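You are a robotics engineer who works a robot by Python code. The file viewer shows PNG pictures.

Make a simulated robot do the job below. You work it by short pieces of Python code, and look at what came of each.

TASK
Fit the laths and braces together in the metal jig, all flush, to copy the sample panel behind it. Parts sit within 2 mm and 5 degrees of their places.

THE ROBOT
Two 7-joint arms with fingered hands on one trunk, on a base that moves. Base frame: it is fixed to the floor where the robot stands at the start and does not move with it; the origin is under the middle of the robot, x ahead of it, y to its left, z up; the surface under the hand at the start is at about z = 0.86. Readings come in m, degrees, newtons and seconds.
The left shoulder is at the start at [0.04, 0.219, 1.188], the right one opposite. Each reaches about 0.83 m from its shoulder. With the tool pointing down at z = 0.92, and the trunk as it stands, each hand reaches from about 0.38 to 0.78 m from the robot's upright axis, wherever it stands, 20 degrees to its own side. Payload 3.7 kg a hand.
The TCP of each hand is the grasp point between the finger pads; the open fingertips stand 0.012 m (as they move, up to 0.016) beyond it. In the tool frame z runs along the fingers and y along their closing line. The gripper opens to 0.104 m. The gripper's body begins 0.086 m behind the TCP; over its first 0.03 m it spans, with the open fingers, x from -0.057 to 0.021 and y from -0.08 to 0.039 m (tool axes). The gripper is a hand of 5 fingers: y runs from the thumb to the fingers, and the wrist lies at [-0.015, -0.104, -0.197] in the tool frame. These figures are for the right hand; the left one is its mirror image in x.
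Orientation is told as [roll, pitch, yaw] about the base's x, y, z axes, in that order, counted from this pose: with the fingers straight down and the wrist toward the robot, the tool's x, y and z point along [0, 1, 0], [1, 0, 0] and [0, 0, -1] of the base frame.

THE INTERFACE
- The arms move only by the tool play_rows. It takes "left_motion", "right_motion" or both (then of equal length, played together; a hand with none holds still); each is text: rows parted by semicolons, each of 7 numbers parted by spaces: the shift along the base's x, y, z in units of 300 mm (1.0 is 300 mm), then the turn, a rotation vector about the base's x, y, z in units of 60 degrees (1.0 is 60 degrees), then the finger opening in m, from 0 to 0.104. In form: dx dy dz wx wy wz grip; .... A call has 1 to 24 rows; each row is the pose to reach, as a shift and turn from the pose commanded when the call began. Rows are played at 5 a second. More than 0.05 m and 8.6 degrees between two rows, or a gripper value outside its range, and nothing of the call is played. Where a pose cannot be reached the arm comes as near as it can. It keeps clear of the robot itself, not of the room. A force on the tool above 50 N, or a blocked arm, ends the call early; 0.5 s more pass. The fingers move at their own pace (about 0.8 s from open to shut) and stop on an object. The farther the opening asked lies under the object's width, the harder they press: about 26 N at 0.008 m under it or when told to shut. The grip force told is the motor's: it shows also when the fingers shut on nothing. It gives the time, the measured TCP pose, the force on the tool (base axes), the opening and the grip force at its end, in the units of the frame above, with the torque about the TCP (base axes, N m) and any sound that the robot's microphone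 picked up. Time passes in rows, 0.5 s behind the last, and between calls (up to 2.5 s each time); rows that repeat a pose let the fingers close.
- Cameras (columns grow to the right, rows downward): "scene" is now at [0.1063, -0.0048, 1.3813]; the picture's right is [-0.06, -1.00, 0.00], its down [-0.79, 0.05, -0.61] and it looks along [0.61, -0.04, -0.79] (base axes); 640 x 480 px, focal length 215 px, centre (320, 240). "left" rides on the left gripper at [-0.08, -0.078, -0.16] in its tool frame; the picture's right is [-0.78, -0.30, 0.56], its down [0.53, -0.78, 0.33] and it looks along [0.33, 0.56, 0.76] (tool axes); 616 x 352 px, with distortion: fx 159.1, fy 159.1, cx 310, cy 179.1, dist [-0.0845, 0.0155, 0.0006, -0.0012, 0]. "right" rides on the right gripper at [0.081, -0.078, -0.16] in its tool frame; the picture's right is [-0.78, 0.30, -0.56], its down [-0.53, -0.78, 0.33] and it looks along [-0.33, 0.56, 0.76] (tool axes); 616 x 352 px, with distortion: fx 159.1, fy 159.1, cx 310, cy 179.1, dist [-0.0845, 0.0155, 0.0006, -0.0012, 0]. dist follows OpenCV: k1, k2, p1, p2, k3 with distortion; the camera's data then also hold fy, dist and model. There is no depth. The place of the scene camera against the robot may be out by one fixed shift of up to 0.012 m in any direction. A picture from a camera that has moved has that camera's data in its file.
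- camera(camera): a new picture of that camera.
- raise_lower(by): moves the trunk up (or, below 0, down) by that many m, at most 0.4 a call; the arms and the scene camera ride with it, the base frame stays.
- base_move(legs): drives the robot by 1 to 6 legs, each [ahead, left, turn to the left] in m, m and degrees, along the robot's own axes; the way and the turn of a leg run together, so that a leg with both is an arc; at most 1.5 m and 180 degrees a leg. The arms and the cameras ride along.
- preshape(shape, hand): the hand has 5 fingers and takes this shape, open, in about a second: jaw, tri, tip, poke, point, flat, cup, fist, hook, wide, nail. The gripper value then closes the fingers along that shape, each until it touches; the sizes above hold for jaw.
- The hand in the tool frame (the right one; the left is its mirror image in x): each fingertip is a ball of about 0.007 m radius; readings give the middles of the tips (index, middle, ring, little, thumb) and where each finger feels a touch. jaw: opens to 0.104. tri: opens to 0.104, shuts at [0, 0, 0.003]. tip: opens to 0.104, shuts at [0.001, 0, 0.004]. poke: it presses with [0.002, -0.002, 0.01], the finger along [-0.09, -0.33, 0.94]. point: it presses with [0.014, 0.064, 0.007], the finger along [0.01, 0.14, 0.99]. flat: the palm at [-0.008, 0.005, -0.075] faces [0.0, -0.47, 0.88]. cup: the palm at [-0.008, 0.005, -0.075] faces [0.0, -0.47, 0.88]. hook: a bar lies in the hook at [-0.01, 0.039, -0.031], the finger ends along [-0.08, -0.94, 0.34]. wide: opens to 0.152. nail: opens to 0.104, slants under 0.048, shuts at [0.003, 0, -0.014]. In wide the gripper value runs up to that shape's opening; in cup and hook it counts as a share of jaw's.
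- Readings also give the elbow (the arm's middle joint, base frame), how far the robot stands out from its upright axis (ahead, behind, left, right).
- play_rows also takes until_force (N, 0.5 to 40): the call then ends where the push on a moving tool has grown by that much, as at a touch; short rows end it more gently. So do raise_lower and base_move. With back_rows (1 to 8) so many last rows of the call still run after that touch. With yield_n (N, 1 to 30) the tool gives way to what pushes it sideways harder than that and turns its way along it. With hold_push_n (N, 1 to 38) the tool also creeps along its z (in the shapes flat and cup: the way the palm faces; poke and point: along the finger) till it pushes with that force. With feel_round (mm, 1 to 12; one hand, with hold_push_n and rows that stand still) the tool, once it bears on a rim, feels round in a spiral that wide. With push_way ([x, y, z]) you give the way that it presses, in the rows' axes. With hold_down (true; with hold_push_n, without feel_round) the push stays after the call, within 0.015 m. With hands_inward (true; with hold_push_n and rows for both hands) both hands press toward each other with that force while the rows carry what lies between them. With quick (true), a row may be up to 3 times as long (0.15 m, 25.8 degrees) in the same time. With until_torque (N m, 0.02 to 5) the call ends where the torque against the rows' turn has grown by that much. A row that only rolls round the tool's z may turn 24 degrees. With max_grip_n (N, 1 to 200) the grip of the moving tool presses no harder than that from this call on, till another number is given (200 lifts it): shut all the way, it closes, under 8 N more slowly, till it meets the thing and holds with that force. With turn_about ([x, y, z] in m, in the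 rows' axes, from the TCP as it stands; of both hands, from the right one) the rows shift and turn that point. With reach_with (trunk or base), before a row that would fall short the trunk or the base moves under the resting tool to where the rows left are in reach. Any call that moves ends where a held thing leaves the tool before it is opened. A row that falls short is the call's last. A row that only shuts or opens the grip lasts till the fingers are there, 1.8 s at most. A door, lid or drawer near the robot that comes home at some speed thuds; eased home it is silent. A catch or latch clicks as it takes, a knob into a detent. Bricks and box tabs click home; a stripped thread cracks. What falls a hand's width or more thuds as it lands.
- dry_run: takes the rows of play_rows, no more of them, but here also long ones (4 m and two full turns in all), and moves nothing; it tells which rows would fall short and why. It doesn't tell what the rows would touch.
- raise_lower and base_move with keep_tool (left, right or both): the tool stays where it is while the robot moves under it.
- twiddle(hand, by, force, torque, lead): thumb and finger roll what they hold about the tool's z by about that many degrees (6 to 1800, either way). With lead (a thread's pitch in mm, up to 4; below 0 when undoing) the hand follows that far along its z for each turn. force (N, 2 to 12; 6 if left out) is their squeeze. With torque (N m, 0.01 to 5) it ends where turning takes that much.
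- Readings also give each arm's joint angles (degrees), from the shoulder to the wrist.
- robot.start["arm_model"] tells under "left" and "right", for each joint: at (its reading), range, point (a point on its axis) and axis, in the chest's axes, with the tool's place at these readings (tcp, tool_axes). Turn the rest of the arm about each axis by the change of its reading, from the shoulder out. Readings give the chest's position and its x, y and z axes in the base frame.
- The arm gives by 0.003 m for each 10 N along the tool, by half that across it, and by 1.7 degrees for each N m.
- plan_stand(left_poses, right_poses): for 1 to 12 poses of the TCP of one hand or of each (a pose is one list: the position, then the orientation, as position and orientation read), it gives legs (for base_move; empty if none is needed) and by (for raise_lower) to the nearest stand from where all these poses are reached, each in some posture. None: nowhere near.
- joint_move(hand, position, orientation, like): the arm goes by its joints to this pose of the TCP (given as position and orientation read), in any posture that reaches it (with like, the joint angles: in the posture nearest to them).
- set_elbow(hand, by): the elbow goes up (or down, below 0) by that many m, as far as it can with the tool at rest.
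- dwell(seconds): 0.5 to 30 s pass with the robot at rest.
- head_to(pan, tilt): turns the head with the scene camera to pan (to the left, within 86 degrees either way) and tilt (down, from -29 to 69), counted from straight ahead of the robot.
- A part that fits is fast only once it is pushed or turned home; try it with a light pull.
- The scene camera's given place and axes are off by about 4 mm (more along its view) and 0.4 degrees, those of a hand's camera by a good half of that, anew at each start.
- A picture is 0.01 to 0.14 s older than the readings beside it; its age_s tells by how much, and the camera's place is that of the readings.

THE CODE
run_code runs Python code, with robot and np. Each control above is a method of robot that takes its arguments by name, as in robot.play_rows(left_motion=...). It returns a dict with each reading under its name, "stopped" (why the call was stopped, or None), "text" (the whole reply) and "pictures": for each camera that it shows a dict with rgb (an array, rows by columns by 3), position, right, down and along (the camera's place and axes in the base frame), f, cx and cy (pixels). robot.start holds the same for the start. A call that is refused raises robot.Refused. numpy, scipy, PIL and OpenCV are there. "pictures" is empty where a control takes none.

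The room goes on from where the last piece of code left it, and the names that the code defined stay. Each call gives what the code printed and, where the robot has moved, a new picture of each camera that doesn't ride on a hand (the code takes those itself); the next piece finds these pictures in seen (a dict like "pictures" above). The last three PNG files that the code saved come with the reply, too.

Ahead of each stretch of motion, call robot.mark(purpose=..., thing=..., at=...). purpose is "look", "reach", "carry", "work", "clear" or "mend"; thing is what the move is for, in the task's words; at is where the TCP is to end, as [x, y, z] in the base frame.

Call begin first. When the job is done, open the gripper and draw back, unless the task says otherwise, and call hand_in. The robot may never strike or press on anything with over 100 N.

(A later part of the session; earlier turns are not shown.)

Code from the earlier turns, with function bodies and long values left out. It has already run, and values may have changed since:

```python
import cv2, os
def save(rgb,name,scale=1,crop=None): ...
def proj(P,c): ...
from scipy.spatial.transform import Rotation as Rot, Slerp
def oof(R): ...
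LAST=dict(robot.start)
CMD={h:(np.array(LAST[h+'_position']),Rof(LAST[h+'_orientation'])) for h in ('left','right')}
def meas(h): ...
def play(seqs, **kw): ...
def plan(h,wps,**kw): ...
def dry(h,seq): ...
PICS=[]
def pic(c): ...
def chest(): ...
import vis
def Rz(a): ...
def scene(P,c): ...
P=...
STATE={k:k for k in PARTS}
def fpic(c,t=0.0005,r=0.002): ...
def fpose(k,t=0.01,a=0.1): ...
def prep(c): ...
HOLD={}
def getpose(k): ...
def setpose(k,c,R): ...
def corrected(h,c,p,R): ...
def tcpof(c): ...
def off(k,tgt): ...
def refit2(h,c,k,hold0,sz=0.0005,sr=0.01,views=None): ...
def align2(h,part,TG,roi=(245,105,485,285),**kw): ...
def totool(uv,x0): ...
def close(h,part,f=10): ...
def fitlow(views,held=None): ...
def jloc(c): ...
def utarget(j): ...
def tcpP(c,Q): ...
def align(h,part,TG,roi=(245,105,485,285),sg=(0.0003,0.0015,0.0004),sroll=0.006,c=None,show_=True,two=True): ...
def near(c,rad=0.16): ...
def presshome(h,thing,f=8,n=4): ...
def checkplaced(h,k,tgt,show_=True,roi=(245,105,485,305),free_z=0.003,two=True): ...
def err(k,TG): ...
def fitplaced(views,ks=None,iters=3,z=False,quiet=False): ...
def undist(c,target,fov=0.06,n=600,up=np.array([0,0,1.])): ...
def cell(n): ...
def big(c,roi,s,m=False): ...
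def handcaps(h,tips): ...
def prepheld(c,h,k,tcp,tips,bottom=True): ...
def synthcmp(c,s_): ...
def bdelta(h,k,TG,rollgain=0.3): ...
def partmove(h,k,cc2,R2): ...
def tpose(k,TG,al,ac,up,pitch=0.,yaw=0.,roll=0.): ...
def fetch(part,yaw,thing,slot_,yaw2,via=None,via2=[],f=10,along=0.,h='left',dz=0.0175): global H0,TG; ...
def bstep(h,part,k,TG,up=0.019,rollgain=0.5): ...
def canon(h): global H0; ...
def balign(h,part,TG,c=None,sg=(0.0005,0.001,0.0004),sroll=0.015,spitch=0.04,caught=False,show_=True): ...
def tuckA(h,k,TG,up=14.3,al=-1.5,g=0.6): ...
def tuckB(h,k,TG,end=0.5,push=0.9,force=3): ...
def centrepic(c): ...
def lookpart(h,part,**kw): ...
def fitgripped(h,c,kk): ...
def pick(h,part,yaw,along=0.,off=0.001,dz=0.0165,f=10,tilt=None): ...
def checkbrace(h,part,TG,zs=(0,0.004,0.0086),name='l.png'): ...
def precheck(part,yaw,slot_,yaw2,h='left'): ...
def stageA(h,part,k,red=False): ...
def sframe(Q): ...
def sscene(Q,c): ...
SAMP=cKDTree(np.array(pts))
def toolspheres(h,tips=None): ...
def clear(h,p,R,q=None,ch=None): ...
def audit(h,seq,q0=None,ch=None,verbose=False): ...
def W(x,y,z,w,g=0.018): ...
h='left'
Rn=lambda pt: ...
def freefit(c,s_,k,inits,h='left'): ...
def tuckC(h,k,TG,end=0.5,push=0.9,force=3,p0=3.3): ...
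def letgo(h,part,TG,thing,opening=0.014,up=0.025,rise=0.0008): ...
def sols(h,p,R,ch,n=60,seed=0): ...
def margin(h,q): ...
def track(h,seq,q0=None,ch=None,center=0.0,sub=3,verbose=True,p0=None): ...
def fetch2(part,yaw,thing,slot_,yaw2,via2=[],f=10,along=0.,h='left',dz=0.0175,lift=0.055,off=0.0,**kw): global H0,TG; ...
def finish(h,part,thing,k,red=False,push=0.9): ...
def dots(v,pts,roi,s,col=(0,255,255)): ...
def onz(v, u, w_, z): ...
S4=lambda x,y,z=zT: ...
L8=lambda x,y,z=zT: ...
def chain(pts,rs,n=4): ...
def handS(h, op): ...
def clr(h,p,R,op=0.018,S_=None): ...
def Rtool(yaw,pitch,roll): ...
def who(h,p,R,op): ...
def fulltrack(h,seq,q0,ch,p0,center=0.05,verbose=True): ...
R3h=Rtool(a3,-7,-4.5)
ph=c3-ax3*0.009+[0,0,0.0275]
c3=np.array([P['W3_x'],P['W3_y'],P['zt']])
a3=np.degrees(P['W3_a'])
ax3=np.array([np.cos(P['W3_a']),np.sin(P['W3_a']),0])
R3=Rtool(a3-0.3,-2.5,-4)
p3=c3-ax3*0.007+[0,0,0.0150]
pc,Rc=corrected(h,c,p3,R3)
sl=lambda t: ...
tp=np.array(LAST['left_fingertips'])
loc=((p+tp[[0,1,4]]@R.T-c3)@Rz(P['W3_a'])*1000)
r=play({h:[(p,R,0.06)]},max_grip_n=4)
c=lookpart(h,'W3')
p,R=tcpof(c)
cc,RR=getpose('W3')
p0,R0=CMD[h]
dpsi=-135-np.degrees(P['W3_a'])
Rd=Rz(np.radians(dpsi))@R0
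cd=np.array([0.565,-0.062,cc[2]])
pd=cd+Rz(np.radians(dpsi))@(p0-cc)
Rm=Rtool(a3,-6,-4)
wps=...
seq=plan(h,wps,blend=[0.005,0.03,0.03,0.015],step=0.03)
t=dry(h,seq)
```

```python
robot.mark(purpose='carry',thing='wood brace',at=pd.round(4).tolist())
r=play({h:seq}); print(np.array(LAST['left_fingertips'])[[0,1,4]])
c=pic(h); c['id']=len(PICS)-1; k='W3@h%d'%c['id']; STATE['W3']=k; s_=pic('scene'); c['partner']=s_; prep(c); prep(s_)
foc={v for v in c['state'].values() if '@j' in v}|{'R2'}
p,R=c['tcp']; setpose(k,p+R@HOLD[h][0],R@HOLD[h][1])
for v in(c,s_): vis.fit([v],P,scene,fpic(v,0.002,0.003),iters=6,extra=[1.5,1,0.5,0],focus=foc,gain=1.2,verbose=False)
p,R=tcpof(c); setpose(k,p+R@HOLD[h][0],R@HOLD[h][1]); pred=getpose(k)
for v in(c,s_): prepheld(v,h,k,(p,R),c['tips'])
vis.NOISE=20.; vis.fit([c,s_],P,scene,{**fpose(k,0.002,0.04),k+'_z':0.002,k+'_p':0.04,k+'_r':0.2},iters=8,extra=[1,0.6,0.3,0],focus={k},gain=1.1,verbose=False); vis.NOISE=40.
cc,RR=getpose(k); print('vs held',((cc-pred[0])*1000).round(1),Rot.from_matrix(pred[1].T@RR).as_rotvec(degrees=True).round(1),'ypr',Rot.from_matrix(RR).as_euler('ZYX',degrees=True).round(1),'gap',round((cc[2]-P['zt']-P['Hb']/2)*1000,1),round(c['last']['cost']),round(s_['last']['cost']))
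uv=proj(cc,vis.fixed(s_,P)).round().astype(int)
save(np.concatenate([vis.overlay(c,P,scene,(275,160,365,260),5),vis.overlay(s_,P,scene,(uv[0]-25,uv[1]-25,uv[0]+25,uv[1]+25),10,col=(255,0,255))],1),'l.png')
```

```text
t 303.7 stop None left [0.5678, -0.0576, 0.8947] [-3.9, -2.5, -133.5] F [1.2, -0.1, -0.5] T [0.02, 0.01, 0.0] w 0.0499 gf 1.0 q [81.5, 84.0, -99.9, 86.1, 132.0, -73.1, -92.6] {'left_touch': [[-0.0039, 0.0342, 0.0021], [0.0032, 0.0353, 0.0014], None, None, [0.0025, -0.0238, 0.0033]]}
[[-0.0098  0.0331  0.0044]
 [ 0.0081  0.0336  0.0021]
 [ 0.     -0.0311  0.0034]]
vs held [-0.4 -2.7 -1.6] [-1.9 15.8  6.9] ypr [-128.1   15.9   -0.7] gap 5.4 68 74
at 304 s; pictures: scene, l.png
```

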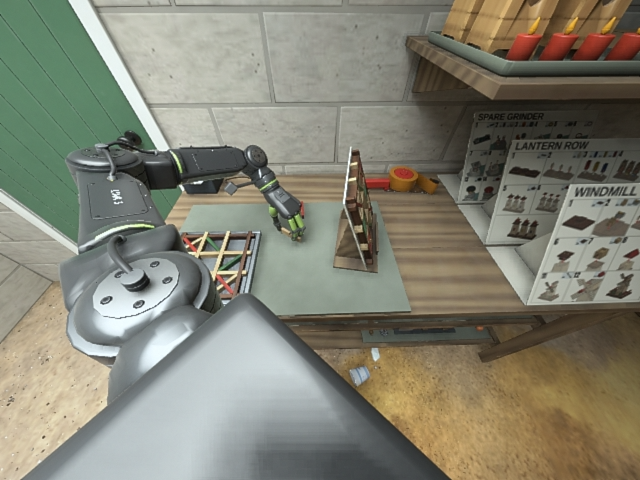

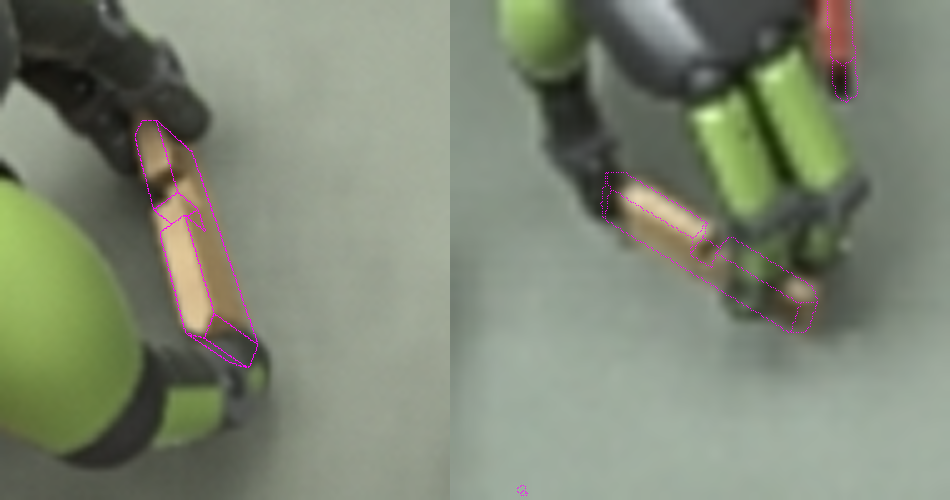

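```python
t,Rr=HOLD[h]; res=[]
for dy in(0.008,0.0105,0.013):
  for ro in(0,-8,8):
    setpose(k,p+R@(t+[0,dy,0]),R@Rr@Rot.from_euler('x',ro,degrees=True).as_matrix())
    for v in(c,s_): prepheld(v,h,k,(p,R),c['tips'])
    vis.NOISE=20.; vis.fit([c,s_],P,scene,{**fpose(k,0.002,0.04),k+'_z':0.002,k+'_p':0.04,k+'_r':0.2},iters=8,extra=[1,0.6,0.3,0],focus={k},gain=1.1,verbose=False); vis.NOISE=40.
    res.append((c['last']['cost']+s_['last']['cost'],getpose(k)))
res.sort(key=lambda a:a[0])
for cost,(cc,RR) in res[:4]: print(round(cost),(R.T@(cc-p)*1000).round(1),'ypr',Rot.from_matrix(RR).as_euler('ZYX',degrees=True).round(1),'gap',round((cc[2]-P['zt']-P['Hb']/2)*1000,1))
setpose(k,*res[0][1])
save(np.concatenate([vis.overlay(c,P,scene,(275,160,365,260),5),vis.overlay(s_,P,scene,(uv[0]-25,uv[1]-25,uv[0]+25,uv[1]+25),10,col=(255,0,255))],1),'l.png')
```

```text
117 [ 0.  14.6  6.2] ypr [-137.    -0.5   -2.5] gap 8.4
119 [-0.  14.5  6. ] ypr [-136.9   -0.4   -2.4] gap 8.6
120 [-0.  14.5  6. ] ypr [-136.9   -0.4   -2.4] gap 8.6
124 [-0.1 14.4  6. ] ypr [-136.9   -0.3   -2.5] gap 8.6
at 304 s; pictures: l.png
```

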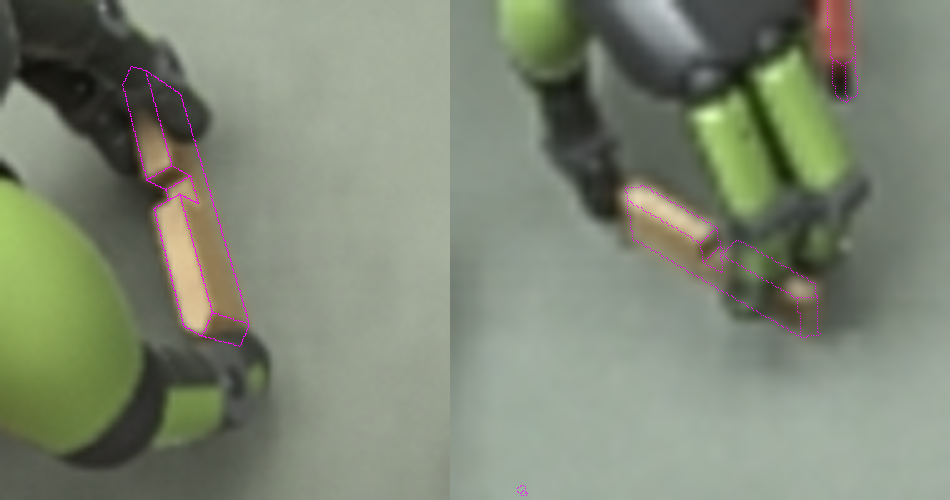

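```python
p,R=tcpof(c); cc,RR=getpose(k); u=RR[:,0]*np.sign(RR[:,0]@R[:,1]); u[2]=0; u/=np.linalg.norm(u); nrm=np.cross([0,0,1],u)
fing=lambda op: np.array([0,op/2+0.0085,0.003]); thumb=lambda op: np.array([0,-op/2-0.008,0.003])
pc,Rc=CMD[h]; Fw=pc+Rc@fing(0.05); print('finger height over brace bottom',round(((p+R@fing(0.05))[2]-(cc[2]-P['Hb']/2))*1000,1),'along',round((p+R@fing(0.05)-cc)@u*1000,1))
Rp=lambda d: Rc@Rot.from_euler('x',d,degrees=True).as_matrix()
def fpose_(F,d,op): R_=Rp(d); return (F-R_@fing(op),R_,op)
F1=Fw-[0,0,0.0084]
seq=[fpose_(Fw-[0,0,z],d,0.055) for z,d in((0.0015,2.5),(0.003,6),(0.005,10),(0.007,13.5),(0.0084,16))]
print(dry(h,seq+[fpose_(F1,20.5,0.03)])[:200]); q=fulltrack(h,seq+[fpose_(F1,20.5,0.03)],LAST['left_joint angles'],chest(),CMD[h])
robot.mark(purpose='mend',thing='wood brace',at=seq[-1][0].round(4).tolist())
r=play({h:seq},until_force=5); print(np.array(LAST['left_fingertips'])[[0,1,4]])
def seeheld(part,init,sig=(0.003,0.05,0.002,0.1,0.15),roi=(275,160,365,260)):
    c=pic(h); c['id']=len(PICS)-1; k='%s@h%d'%(part,c['id']); STATE[part]=k; s_=pic('scene'); c['partner']=s_; setpose(k,*init[0]); prep(c); prep(s_)
    foc={v for v in c['state'].values() if '@j' in v}|{'R2'}
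    for v in(c,s_): vis.fit([v],P,scene,fpic(v,0.002,0.003),iters=6,extra=[1.5,1,0.5,0],focus=foc,gain=1.2,verbose=False)
    p,R=tcpof(c); res=[]
    for i_ in init:
        setpose(k,*i_)
        for v in(c,s_): prepheld(v,h,k,(p,R),c['tips'])
        vis.NOISE=20.; vis.fit([c,s_],P,scene,{**fpose(k,sig[0],sig[1]),k+'_z':sig[2],k+'_p':sig[3],k+'_r':sig[4]},iters=8,extra=[1,0.6,0.3,0],focus={k},gain=1.1,verbose=False); vis.NOISE=40.
        res.append((c['last']['cost']+s_['last']['cost'],getpose(k)))
    res.sort(key=lambda a:a[0])
    for cost,(cc,RR) in res[:3]: print(round(cost),cc.round(4),'ypr',Rot.from_matrix(RR).as_euler('ZYX',degrees=True).round(1),'gap',round((cc[2]-P['zt']-P['Hb']/2)*1000,1))
    setpose(k,*res[0][1]); cc,RR=getpose(k); uv=proj(cc,vis.fixed(s_,P)).round().astype(int)
    print('tips in brace frame',((p+np.array(c['tips'])[[0,1,4]]@R.T-cc)@RR*1000).round(1).tolist())
    save(np.concatenate([vis.overlay(c,P,scene,roi,5),vis.overlay(s_,P,scene,(uv[0]-25,uv[1]-25,uv[0]+25,uv[1]+25),10,col=(255,0,255))],1),'l.png')
    return c,k
R0b=Rz(np.arctan2(u[1],u[0])); c0=np.r_[cc[:2],P['zt']+P['Hb']/2]
c,k=seeheld('W3',[(c0+u*a+[0,0,z],R0b@Rot.from_euler('y',pt,degrees=True).as_matrix()) for a in(-0.002,0.002) for z,pt in((0,0),(0.004,6),(0.008,13))])
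```

```text
finger height over brace bottom 12.6 along 18.7
every row is in reach
left fingertips at the last pose, as now bent (base frame): [[0.531, -0.082, 0.882], [0.544, -0.095, 0.881], [0.571, -0.097, 0.954], [0.579, -0.106, 0.958], [0.581, -0.046, 0.902
[ 0.57  -0.057  0.895] [  -4.    0. -134.] 0.055 [ 75.  84. -92.  87. 128. -74. -89.] elbow [0.48 0.22 1.17] [101. 203. 291. 290.  10.] 195 0.000
[ 0.57  -0.057  0.895] [  -4.    4. -134.] 0.055 [ 72.  84. -87.  90. 123. -74. -85.] elbow [0.48 0.22 1.17] [ 98. 210. 290. 289.   9.] 185 0.000
[ 0.569 -0.058  0.896] [  -4.    8. -135.] 0.055 [ 69.  83. -83.  92. 118. -74. -81.] elbow [0.48 0.21 1.17] [ 95. 217. 289. 288.   7.] 172 0.000
[ 0.569 -0.058  0.896] [  -4.   11. -135.] 0.055 [ 67.  83. -80.  94. 113. -75. -77.] elbow [0.49 0.21 1.17] [ 93. 225. 288. 288.   5.] 161 0.000
[ 0.569 -0.058  0.896] [  -4.   14. -135.] 0.055 [ 66.  82. -77.  96. 110. -75. -74.] elbow [0.49 0.21 1.17] [ 91. 230. 287. 287.   3.] 153 0.000
[ 0.56  -0.068  0.895] [  -4.   18. -135.] 0.030 [ 65.  81. -76. 100. 104. -76. -67.] elbow [0.49 0.2  1.16] [ 81. 246. 285. 286.   3.] 128 0.000
t 305.2 stop None left [0.5694, -0.0588, 0.8972] [-4.0, 13.5, -134.7] F [-0.8, 0.6, 2.9] T [-0.07, 0.11, 0.0] w 0.0543 gf 0.0 q [84.8, 82.8, -98.5, 95.6, 112.4, -73.0, -75.6] {'left_touch': [[-0.0042, 0.0355, 0.0009], [0.0045, 0.0366, 0.0014], None, None, None]}
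[[-0.0096  0.0345  0.0043]
 [ 0.009   0.0343  0.0038]
 [-0.0007 -0.0342  0.0031]]
103 [ 0.5578 -0.0682  0.8827] ypr [-139.7   -0.6   -2.5] gap 1.6
105 [ 0.5578 -0.0682  0.8828] ypr [-139.7   -0.7   -2.5] gap 1.7
105 [ 0.5577 -0.0682  0.8829] ypr [-139.8   -0.7   -2.7] gap 1.8
tips in brace frame [[19.4, -7.9, 1.8], [17.4, 10.6, 2.0], [-47.5, -5.5, 19.6]]
at 305 s; pictures: scene, l.png
```

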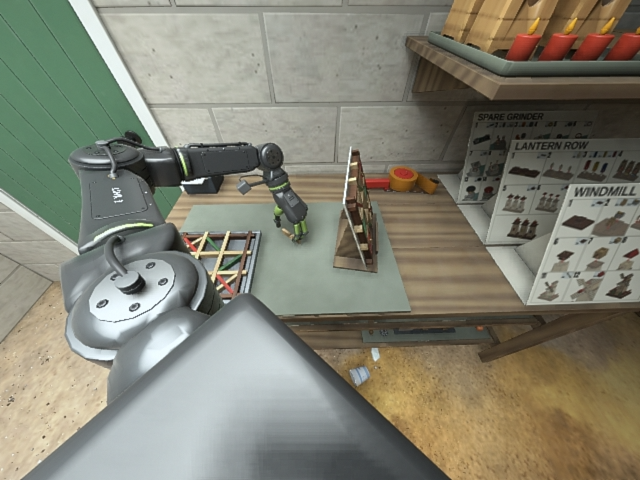

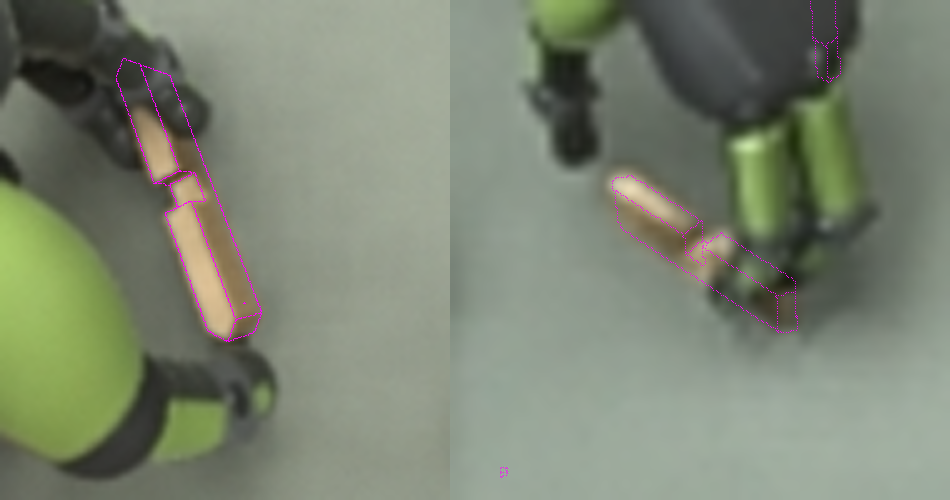

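```python
pc,Rc=CMD[h]; Fw=pc+Rc@fing(0.055); F1=Fw.copy()
def fpose2(F,yw,d,op): R_=Rz(np.radians(yw))@Rc@Rot.from_euler('x',d,degrees=True).as_matrix(); return (F-R_@fing(op),R_,op)
seq=[fpose2(Fw,-2.5,2,0.055),fpose2(Fw,-5.5,4,0.049),fpose2(Fw,-5.5,4.5,0.041),fpose2(Fw,-5.5,4.5,0.034),fpose2(Fw,-5.5,4.5,0.030)]
assert 'every row' in dry(h,seq)
robot.mark(purpose='mend',thing='wood brace',at=seq[-1][0].round(4).tolist())
r=play({h:seq}); print(np.array(LAST['left_fingertips'])[[0,1,4]])
cc,RR=getpose(k)
c,k=seeheld('W3',[(cc+RR[:,0]*a,Rz(np.radians(yw))@RR) for a in(-0.003,0,0.003) for yw in(0,-4)])
```

```text
t 306.7 stop None left [0.5618, -0.0694, 0.8948] [-4.1, 17.9, -140.6] F [0.0, 0.6, 1.7] T [-0.03, 0.06, 0.03] w 0.0337 gf 4.1 q [85.0, 80.2, -98.2, 98.9, 107.0, -74.6, -73.7] {'left_touch': [[-0.0035, 0.0277, -0.0019], [0.004, 0.0249, 0.0044], None, None, None]}
[[-0.009   0.0239  0.0043]
 [ 0.0091  0.0245  0.0036]
 [-0.0009 -0.0215  0.0022]]
87 [ 0.5566 -0.0713  0.8824] ypr [-143.5    5.5   -1. ] gap 1.3
87 [ 0.5583 -0.0706  0.882 ] ypr [-137.7   19.5    1.4] gap 0.9
93 [ 0.5583 -0.0706  0.882 ] ypr [-137.9   19.1    1.1] gap 0.9
tips in brace frame [[18.3, -8.6, 3.9], [17.8, 9.5, 3.4], [-26.1, -2.7, 15.4]]
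at 307 s; pictures: scene, l.png
```

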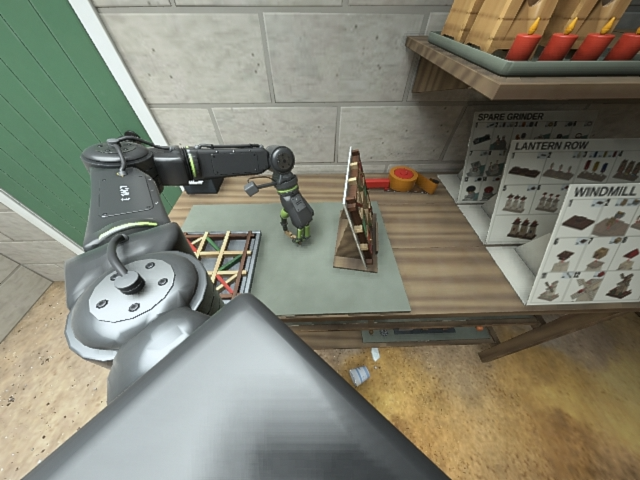

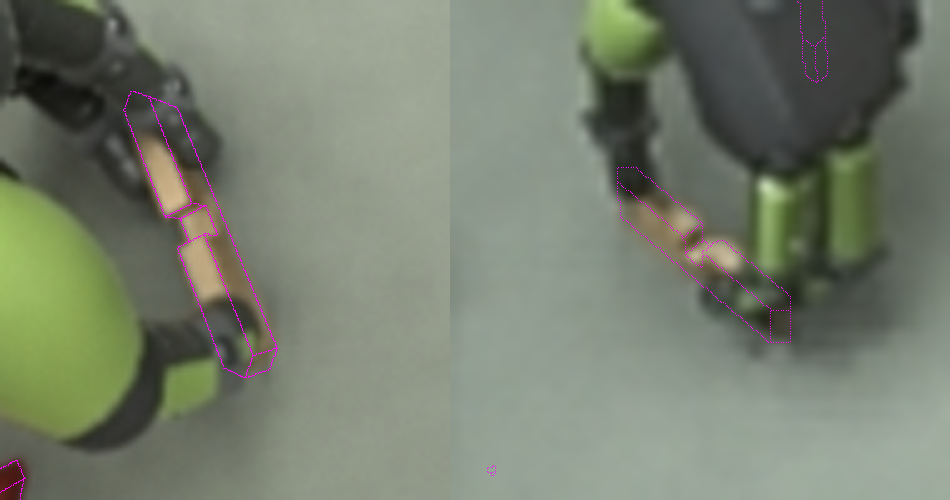

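```python
s_=c['partner']; p,R=tcpof(c); cc0,RR0=getpose(k); ims=[]
for pt,gap in((0,1.2),(2.5,2.9),(5,4.6)):
    res=[]
    for az in(-140,-143,-146):
        setpose(k,np.r_[cc0[:2],P['zt']+P['Hb']/2+gap/1000],Rot.from_euler('ZYX',[az,pt,-1.5],degrees=True).as_matrix())
        for v in(c,s_): prepheld(v,h,k,(p,R),c['tips'])
        vis.NOISE=20.; vis.fit([c,s_],P,scene,{**fpose(k,0.003,0.08),k+'_r':0.05},iters=8,extra=[1,0.6,0.3,0],focus={k},gain=1.1,verbose=False); vis.NOISE=40.
        res.append((c['last']['cost']+s_['last']['cost'],getpose(k),c['last']['cost']))
    cost,(cc,RR),c1_=min(res,key=lambda a:a[0]); setpose(k,cc,RR)
    print(round(cost),round(c1_),cc.round(4),Rot.from_matrix(RR).as_euler('ZYX',degrees=True).round(1),((p+np.array(c['tips'])[[0,1,4]]@R.T-cc)@RR*1000).round(1).tolist())
    if pt==0: keep=(cc,RR)
setpose(k,*keep); uv=proj(keep[0],vis.fixed(s_,P)).round().astype(int)
save(np.concatenate([vis.overlay(c,P,scene,(290,170,340,245),9),big(c,(290,170,340,245),9),big(s_,(uv[0]-12,uv[1]-14,uv[0]+12,uv[1]+13),25)],1),'l.png')
```

```text
86 48 [ 0.5563 -0.0716  0.8823] [-145.6    0.    -0.8] [[18.4, -8.0, 2.2], [17.2, 10.1, 1.8], [-24.9, -3.6, 17.8]]
85 47 [ 0.5561 -0.0709  0.884 ] [-144.7    2.5   -1.1] [[18.5, -7.6, 1.3], [17.7, 10.5, 0.9], [-25.3, -2.6, 15.0]]
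87 47 [ 0.5562 -0.0701  0.8857] [-143.9    5.    -0.8] [[19.0, -7.2, 0.5], [18.4, 10.9, -0.0], [-25.3, -1.5, 12.3]]
at 307 s; pictures: l.png
```

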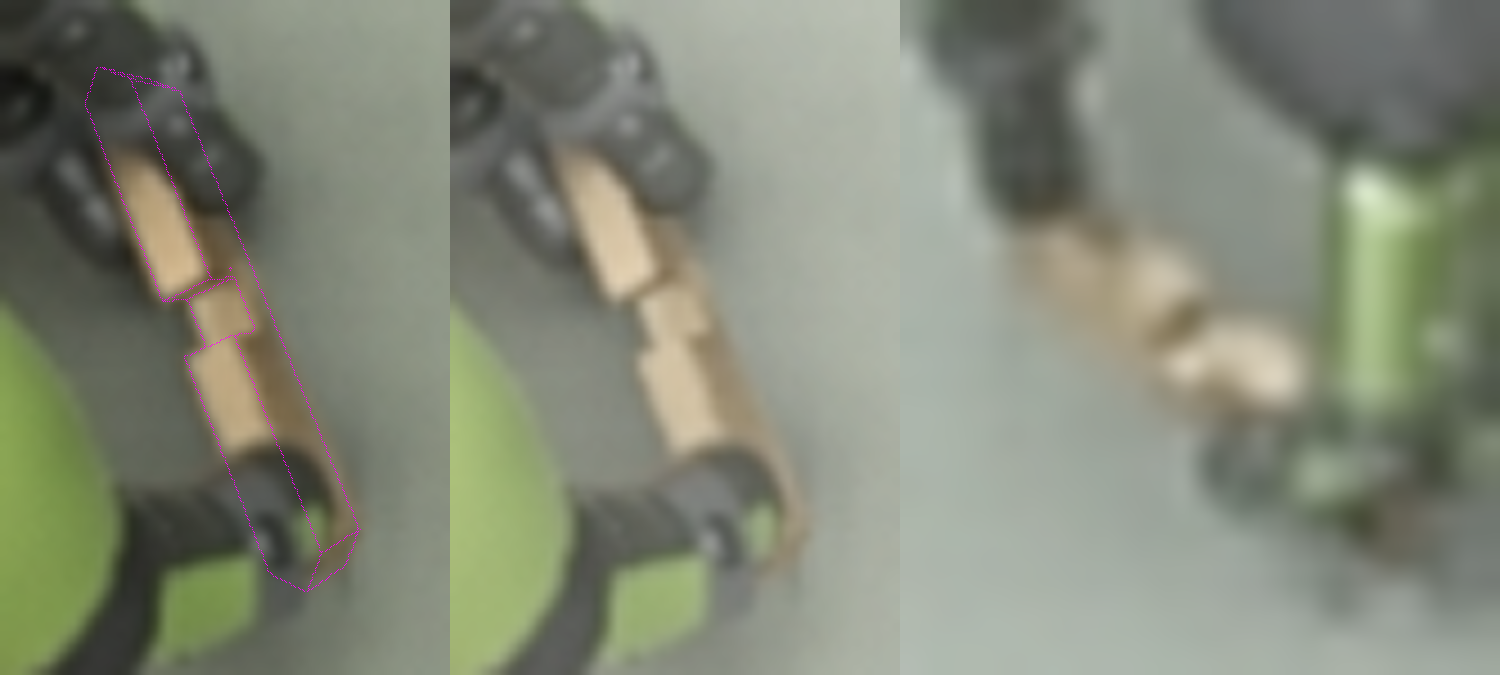

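```python
roi=(290,170,340,245); s=12
im=vis.overlay(c,P,scene,roi,s).copy(); f=vis.fixed(c,P); cc,RR=getpose(k)
def toim(x): uv=proj(np.array(x),f); return tuple(((uv-np.array(roi[:2])+0.5)*s).round().astype(int).tolist())
for t_ in np.array(c['tips'])[[0,1,4]]:
    x=p+R@t_; rr=0.007*159/np.linalg.norm(x-f['position'])*s if 'position' in f else 70
    cv2.circle(im,toim(x),int(rr),(0,255,255),1); cv2.circle(im,toim(x),3,(0,255,255),-1)
for t_ in(-4,0,4): cv2.circle(im,toim(cc+RR@np.array([-24.9,t_,17.8])/1000),3,(255,255,0),-1)
save(np.concatenate([im,big(c,roi,s)],1),'l.png')
```

```text
at 307 s; pictures: l.png
```

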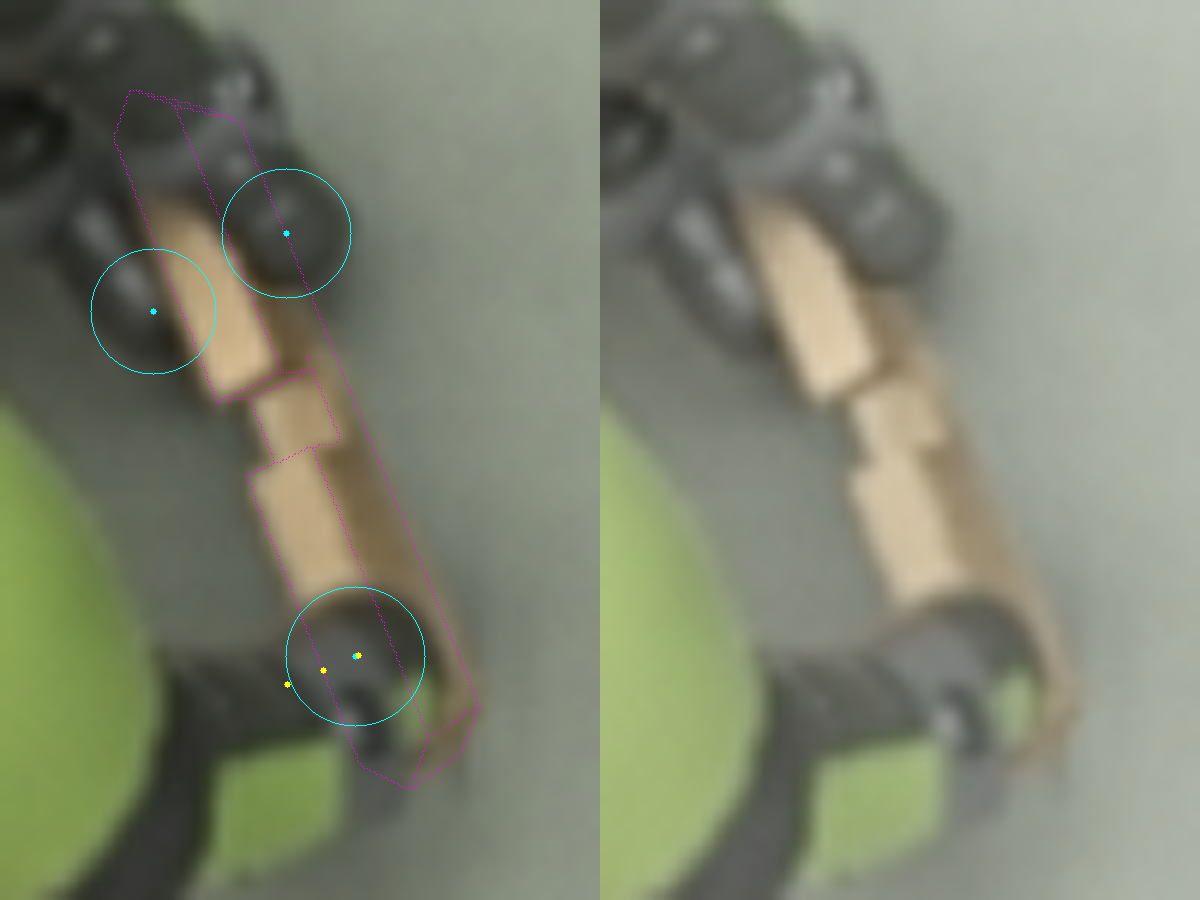

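```python
pc,Rc=CMD[h]; Fw=pc+Rc@fing(0.032)
seq=[fpose2(Fw,0,-d,0.032)[:2]+(0.030,) for d in(1.5,3,4.2,5.4,6.6,7.8)]
robot.mark(purpose='mend',thing='wood brace',at=seq[-1][0].round(4).tolist())
r=play({h:seq},until_force=4); print(np.array(LAST['left_fingertips'])[[0,1,4]])
cc,RR=getpose(k)
c,k=seeheld('W3',[(cc+RR[:,0]*a,RR) for a in(-0.002,0.002)],sig=(0.003,0.05,0.0003,0.004,0.1))
```

```text
t 308.1 stop stopped in row 5 (left hand): the force on the tool changed by as much as was asked; the commanded pose now lies on the row's line, as far along as the tool got left [0.5625, -0.0689, 0.8957] [-4.3, 13.5, -140.6] F [-0.1, 0.7, 2.2] T [0.07, -0.08, 0.01] w 0.0293 gf 0.1 q [83.8, 80.6, -97.4, 96.0, 111.9, -74.7, -78.3] {'left_touch': [[-0.0049, 0.0248, 0.0008], [0.0043, 0.0222, 0.0039], None, None, [0.0028, -0.0278, 0.0119]]}
[[-0.009   0.023   0.0041]
 [ 0.0086  0.0219  0.0039]
 [-0.0001 -0.0244  0.0041]]
108 [ 0.56   -0.0699  0.8828] ypr [-144.9    0.    -0.7] gap 1.7
137 [ 0.5539 -0.0737  0.8822] ypr [-145.6   -0.    -3.3] gap 1.1
tips in brace frame [[21.4, -8.4, 3.9], [18.8, 9.0, 3.3], [-25.3, -3.1, 14.7]]
at 308 s; pictures: scene, l.png
```

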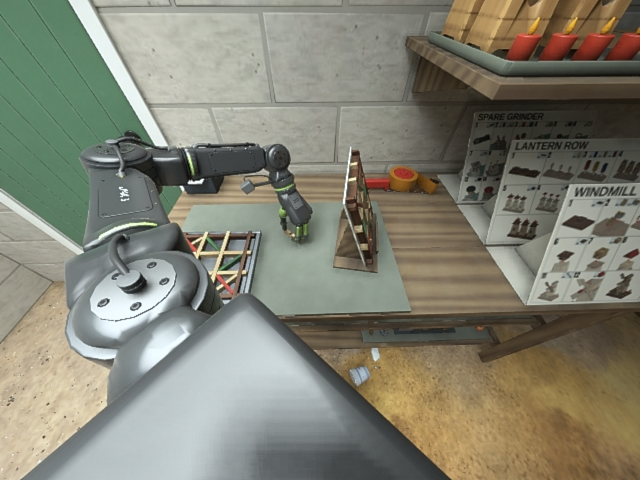

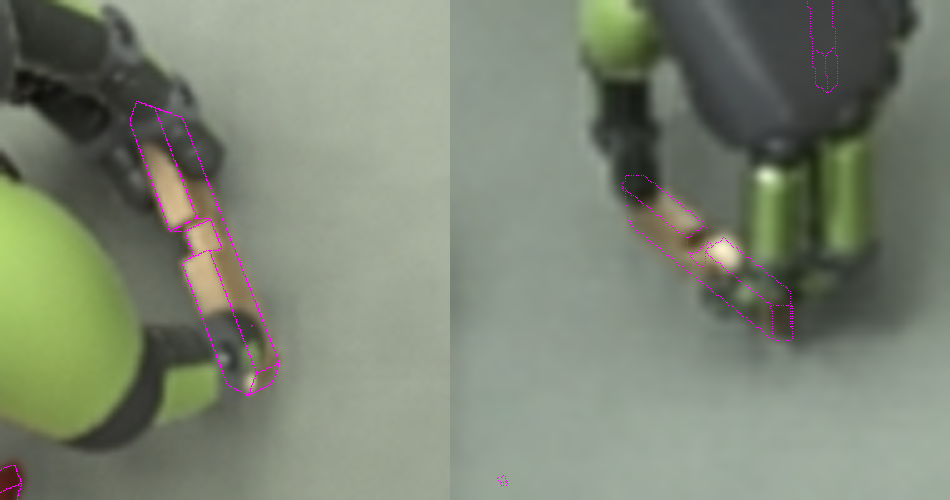

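```python
pc,Rc=CMD[h]; Tw=pc+Rc@thumb(0.030); th0=oof(Rc)[1]; dH=(Tw-(pc+Rc@fing(0.030)))[2]; print(th0,dH)
seq=[]
for i,op in enumerate((0.030,0.034,0.038,0.042,0.046,0.050,0.055,0.060,0.065)):
    L=op+0.0165; dz=0.001 if i else 0.0008; th=np.degrees(np.arcsin((dH-dz+0.00012*i)/L)); R_=Rc@Rot.from_euler('x',th-np.degrees(np.arcsin(dH/0.0465)),degrees=True).as_matrix()
    seq.append((Tw-[0,0,dz]-R_@thumb(op),R_,op))
assert 'every row' in dry(h,seq)
robot.mark(purpose='mend',thing='wood brace',at=seq[-1][0].round(4).tolist())
r=play({h:seq}); print(np.array(LAST['left_fingertips'])[[0,1,4]])
cc,RR=getpose(k)
c,k=seeheld('W3',[(cc+RR[:,0]*a,RR) for a in(-0.004,0,0.004,0.01,0.02)],sig=(0.003,0.05,0.0003,0.004,0.1))
```

```text
13.500000000000012 0.010855209419299627
t 310.4 stop None left [0.5482, -0.0813, 0.894] [-3.9, 7.0, -139.9] F [-0.2, -0.3, 0.1] T [-0.01, -0.03, 0.0] w 0.0699 gf 0.1 q [81.8, 80.6, -96.8, 94.8, 118.6, -72.7, -81.8] {'left_touch': [[-0.0042, 0.045, 0.0007], [0.0045, 0.0451, 0.0011], None, None, None]}
[[-0.0086  0.0435  0.0031]
 [ 0.0087  0.0436  0.003 ]
 [ 0.0002 -0.0417  0.0031]]
85 [ 0.5621 -0.0688  0.883 ] ypr [-1.42e+02 -1.00e-01 -3.30e+00] gap 1.9
88 [ 0.5621 -0.0689  0.883 ] ypr [-1.421e+02 -1.000e-01 -3.200e+00] gap 1.9
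112 [ 0.5579 -0.0725  0.8831] ypr [-142.8    0.    -2.6] gap 2.0
tips in brace frame [[63.1, -7.9, 2.5], [62.5, 9.4, 2.4], [-21.7, -2.4, 13.2]]
at 310 s; pictures: scene, l.png
```

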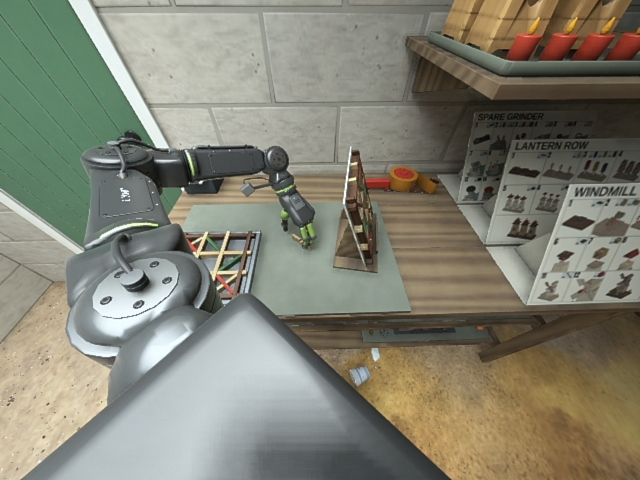

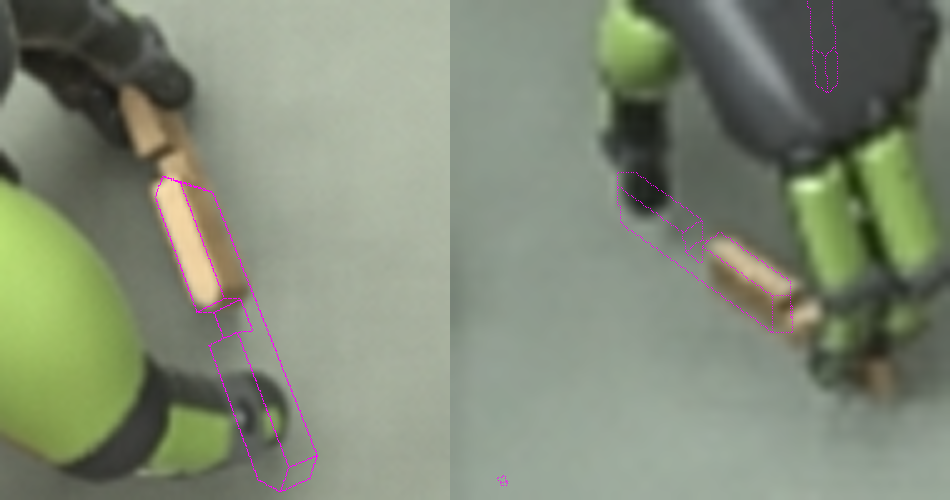

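```python
s_=c['partner']; p,R=tcpof(c); cc0,RR0=getpose(k); res=[]
for a in(0.038,0.042,0.046):
  for yw in(0,-3):
    setpose(k,cc0+RR0[:,0]*a,Rz(np.radians(yw))@RR0)
    for v in(c,s_): prepheld(v,h,k,(p,R),c['tips'])
    vis.NOISE=20.; vis.fit([c,s_],P,scene,{**fpose(k,0.003,0.08),k+'_r':0.05,k+'_z':0.001,k+'_p':0.03},iters=8,extra=[1,0.6,0.3,0],focus={k},gain=1.1,verbose=False); vis.NOISE=40.
    res.append((c['last']['cost']+s_['last']['cost'],getpose(k),c['last']['cost']))
res.sort(key=lambda a:a[0])
for cost,(cc,RR),c1_ in res[:3]: print(round(cost),round(c1_),cc.round(4),Rot.from_matrix(RR).as_euler('ZYX',degrees=True).round(1),((p+np.array(c['tips'])[[0,1,4]]@R.T-cc)@RR*1000).round(1).tolist())
setpose(k,*res[0][1]); uv=proj(getpose(k)[0],vis.fixed(s_,P)).round().astype(int)
save(np.concatenate([vis.overlay(c,P,scene,(275,160,365,260),5),vis.overlay(s_,P,scene,(uv[0]-25,uv[1]-25,uv[0]+25,uv[1]+25),10,col=(255,0,255))],1),'l.png'); print(p,LAST['left_position'],oof(R))
```

```text
94 48 [ 0.5288 -0.0951  0.8832] [-142.2   -2.    -3. ] [[20.7, -7.9, 1.9], [20.1, 9.3, 1.6], [-63.7, -2.8, 15.2]]
94 48 [ 0.5288 -0.0951  0.8831] [-142.2   -2.    -3. ] [[20.7, -7.9, 1.9], [20.0, 9.3, 1.7], [-63.7, -2.9, 15.3]]
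94 48 [ 0.5287 -0.0951  0.8831] [-142.2   -2.2   -3. ] [[20.7, -7.9, 1.8], [20.0, 9.4, 1.6], [-63.7, -2.9, 15.4]]
[ 0.54617359 -0.0808653   0.89410061] [0.5482, -0.0813, 0.894] [  -4.06441318    7.24188747 -140.1356499 ]
at 310 s; pictures: l.png
```

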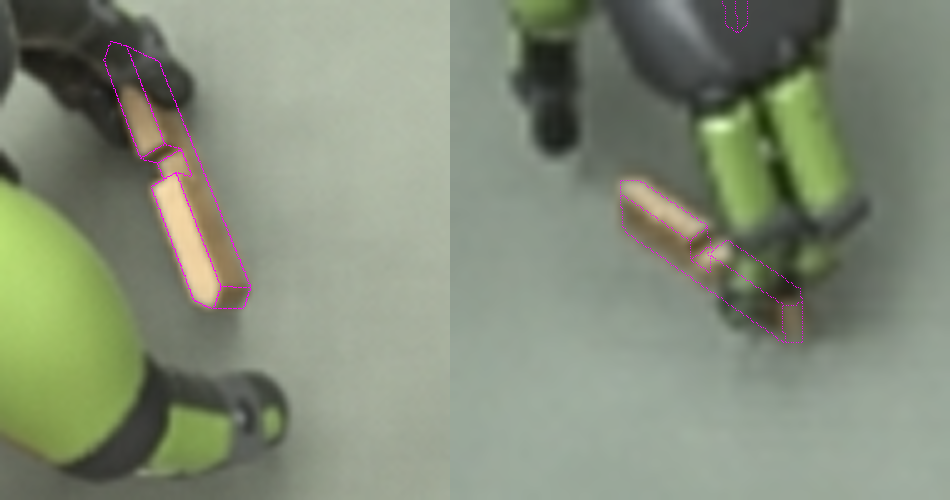

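```python
pc,Rc=CMD[h]; Fw=pc+Rc@fing(0.069)
seq=[fpose2(Fw-[0,0,z],0,d,op) for z,d,op in((0.0005,4,0.065),(0.001,8.5,0.061),(0.0015,12.5,0.053),(0.0015,15.5,0.043),(0.0015,17,0.033),(0.0015,17,0.024),(0.0015,17,0.017))]
lev=[fpose2(Fw+[0,0,0.011],0,-3,0.017)]
t=dry(h,seq+lev); print(t[:100]); assert 'every row' in t
q=fulltrack(h,seq+lev,LAST['left_joint angles'],chest(),CMD[h])
robot.mark(purpose='mend',thing='wood brace',at=seq[-1][0].round(4).tolist())
r=play({h:seq},max_grip_n=12); print(np.array(LAST['left_fingertips'])[[0,1,4]])
cc,RR=getpose(k); RR=Rz(np.arctan2(RR[1,0],RR[0,0])); cc[2]=P['zt']+P['Hb']/2+0.0012
c,k=seeheld('W3',[(cc+RR[:,0]*a,Rz(np.radians(yw))@RR) for a in(-0.003,0,0.003) for yw in(0,-3)],sig=(0.003,0.05,0.0005,0.01,0.1))
```

```text
every row is in reach
left fingertips at the last pose, as now bent (base frame): [[0.489, -0.118, 0
[ 0.547 -0.082  0.897] [  -4.   12. -140.] 0.065 [ 78.  80. -91.  97. 112. -74. -76.] elbow [0.49 0.2  1.17] [ 66. 239. 288. 287.   4.] 126 0.000
[ 0.545 -0.084  0.899] [  -4.   16. -141.] 0.061 [ 76.  79. -87. 100. 107. -76. -71.] elbow [0.5  0.19 1.17] [ 62. 251. 289. 288.   4.] 110 0.000
[ 0.542 -0.087  0.899] [  -4.   20. -141.] 0.053 [ 74.  77. -84. 103. 102. -77. -66.] elbow [0.5  0.18 1.17] [ 57. 264. 290. 289.   3.] 94 0.000
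[ 0.537 -0.091  0.899] [  -5.   23. -141.] 0.043 [ 73.  76. -83. 105.  98. -79. -62.] elbow [0.5  0.18 1.16] [ 52. 275. 291. 290.   3.] 80 0.000
[ 0.534 -0.094  0.898] [  -5.   25. -142.] 0.033 [ 72.  75. -82. 106.  96. -79. -59.] elbow [0.5  0.17 1.16] [ 49. 281. 292. 289.   3.] 71 0.000
[ 0.53  -0.096  0.896] [  -5.   25. -142.] 0.024 [ 70.  75. -80. 106.  95. -79. -59.] elbow [0.5  0.17 1.16] [ 46. 284. 292. 287.   3.] 68 0.000
[ 0.528 -0.098  0.894] [  -5.   25. -142.] 0.017 [ 69.  74. -80. 106.  95. -79. -58.] elbow [0.5  0.17 1.16] [ 44. 286. 293. 285.   3.] 65 0.000
[ 0.53  -0.097  0.901] [  -4.    5. -140.] 0.017 [ 63.  79. -75.  97. 117. -75. -78.] elbow [0.49 0.2  1.16] [ 59. 238. 292. 290.  15.] 128 0.000
t 312.3 stop None left [0.5253, -0.0997, 0.8941] [-4.4, 23.5, -141.1] F [-1.1, -0.7, 1.9] T [-0.04, 0.06, -0.01] w 0.0226 gf 11.8 q [84.2, 75.4, -97.1, 106.8, 98.6, -74.4, -59.3] {'left_touch': [[-0.0051, 0.0261, -0.006], [0.0033, 0.029, -0.0062], None, None, None]}
[[-0.008   0.0144  0.0022]
 [ 0.0082  0.014   0.0008]
 [-0.0008 -0.0057 -0.0002]]
117 [ 0.5295 -0.0957  0.8823] ypr [-144.6    0.2   -1.5] gap 1.2
117 [ 0.5296 -0.0958  0.8823] ypr [-144.5    0.2   -1.4] gap 1.2
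118 [ 0.5295 -0.0957  0.8824] ypr [-144.6    0.2   -1.4] gap 1.3
tips in brace frame [[19.6, -7.9, 4.2], [18.4, 8.3, 4.9], [1.5, -1.8, 14.1]]
at 312 s; pictures: scene, l.png
```

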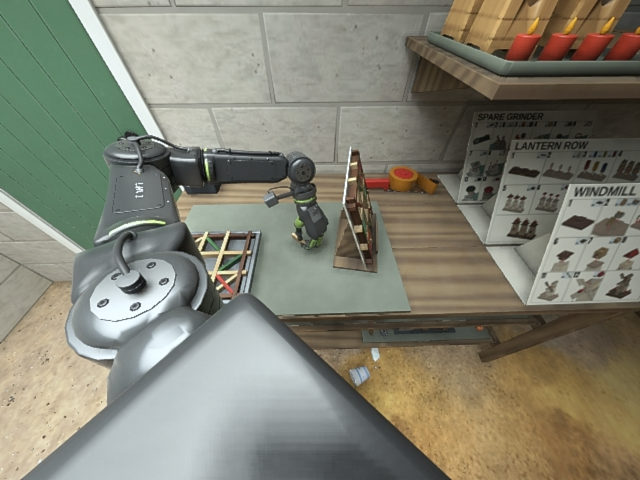

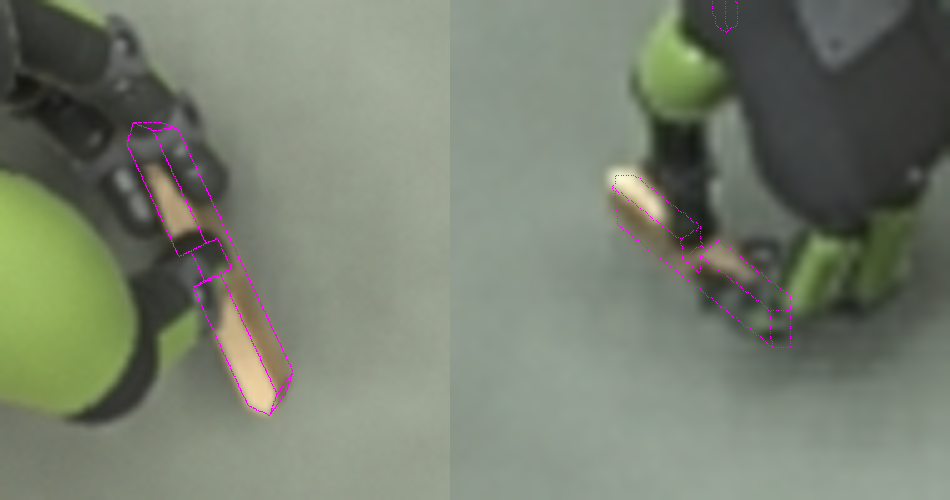

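```python
pc,Rc=CMD[h]; tt=np.array(LAST['left_fingertips'])[4]; Tw=pc+Rc@tt
seq=[]
for d in(1,4,8,12.5,17,21.5,26,29.5,31):
    R_=Rc@Rot.from_euler('x',-d,degrees=True).as_matrix(); seq.append((Tw-R_@tt,R_,0.017))
assert 'every row' in dry(h,seq)
robot.mark(purpose='mend',thing='wood brace',at=seq[-1][0].round(4).tolist())
r=play({h:seq},hold_push_n=8,push_way=[0,0,-1]); print(np.array(LAST['left_fingertips'])[[0,1,4]])
cc,RR=getpose(k)
c,k=seeheld('W3',[(cc+RR[:,0]*a,RR) for a in(-0.012,-0.006,0,0.005)],sig=(0.003,0.05,0.0005,0.03,0.1))
```

```text
t 314.6 stop None left [0.5271, -0.1006, 0.8961] [-4.2, -6.9, -138.9] F [-0.8, -0.4, 9.4] T [0.09, -0.09, 0.02] w 0.0125 gf 0.3 q [74.8, 80.2, -92.9, 90.3, 133.7, -71.9, -91.4] {'left_touch': [[-0.0035, 0.0129, 0.0093], [0.0033, 0.0108, 0.009], None, None, [-0.0011, -0.012, 0.0055]]}
[[-0.0088  0.0139  0.0045]
 [ 0.0097  0.0115  0.0042]
 [-0.0009 -0.0088  0.0008]]
107 [ 0.5318 -0.0934  0.8826] ypr [-145.2   -2.5    1.2] gap 1.5
109 [ 0.5313 -0.0933  0.8828] ypr [-146.3   -4.1    0.5] gap 1.7
112 [ 0.5407 -0.0874  0.8821] ypr [-143.5    0.9    2.3] gap 1.0
tips in brace frame [[25.7, -6.2, 10.7], [21.5, 11.9, 9.2], [2.1, -0.4, 12.2]]
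at 315 s; pictures: scene, l.png
```

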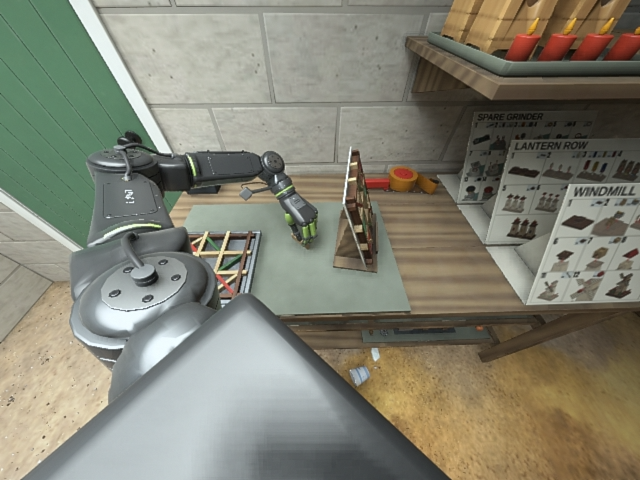

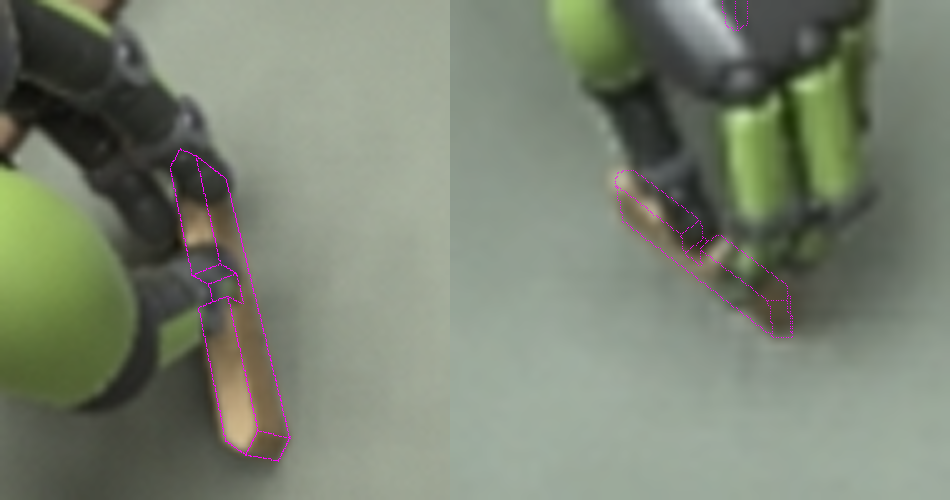

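```python
pc,Rc=CMD[h]; tt=np.array(LAST['left_fingertips'])[4]; Tw=pc+Rc@tt
seq=[]
for d,z in((3,-0.0005),(6.5,-0.0005),(7,0.002),(6,0.007),(2,0.016)):
    R_=Rc@Rot.from_euler('x',-d,degrees=True).as_matrix(); seq.append((Tw+[0,0,z]-R_@tt,R_,0.017))
assert 'every row' in dry(h,seq)
robot.mark(purpose='clear',thing='wood brace',at=seq[-1][0].round(4).tolist())
r=play({h:seq}); print(np.array(LAST['left_fingertips'])[[0,1,4]])
cc,RR=getpose(k); RR=Rz(np.arctan2(RR[1,0],RR[0,0])); cc[2]=P['zt']+P['Hb']/2+0.001
c,k=seeheld('W3',[(cc+RR[:,0]*a+[0,0,z],RR) for a in(-0.01,-0.005,0,0.005) for z in(0,0.014)],sig=(0.003,0.05,0.001,0.02,0.1))
```

```text
t 315.6 stop stopped in row 4 (left hand): the held thing left the tool; the commanded pose is now the measured one left [0.5265, -0.1015, 0.8977] [-3.9, -12.3, -138.4] F [-1.7, -2.0, 6.6] T [0.06, -0.07, 0.01] w 0.0184 gf 0.0 q [72.6, 80.2, -92.2, 87.1, 140.2, -73.3, -96.7] {'left_touch': [None, None, None, None, [-0.0004, -0.0193, 0.0057]]}
[[-0.009   0.0162  0.0039]
 [ 0.0086  0.0153  0.0038]
 [ 0.0001 -0.0162  0.0023]]
110 [ 0.5381 -0.0913  0.8811] ypr [-144.4    0.8    2.5] gap 0.0
111 [ 0.5381 -0.0915  0.881 ] ypr [-144.4    0.6    2.5] gap -0.1
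112 [ 0.538  -0.0915  0.881 ] ypr [-144.5    0.4    2.4] gap -0.1
tips in brace frame [[33.9, -6.6, 19.2], [31.6, 10.7, 17.0], [1.3, -0.9, 12.8]]
at 316 s; pictures: scene, l.png
```

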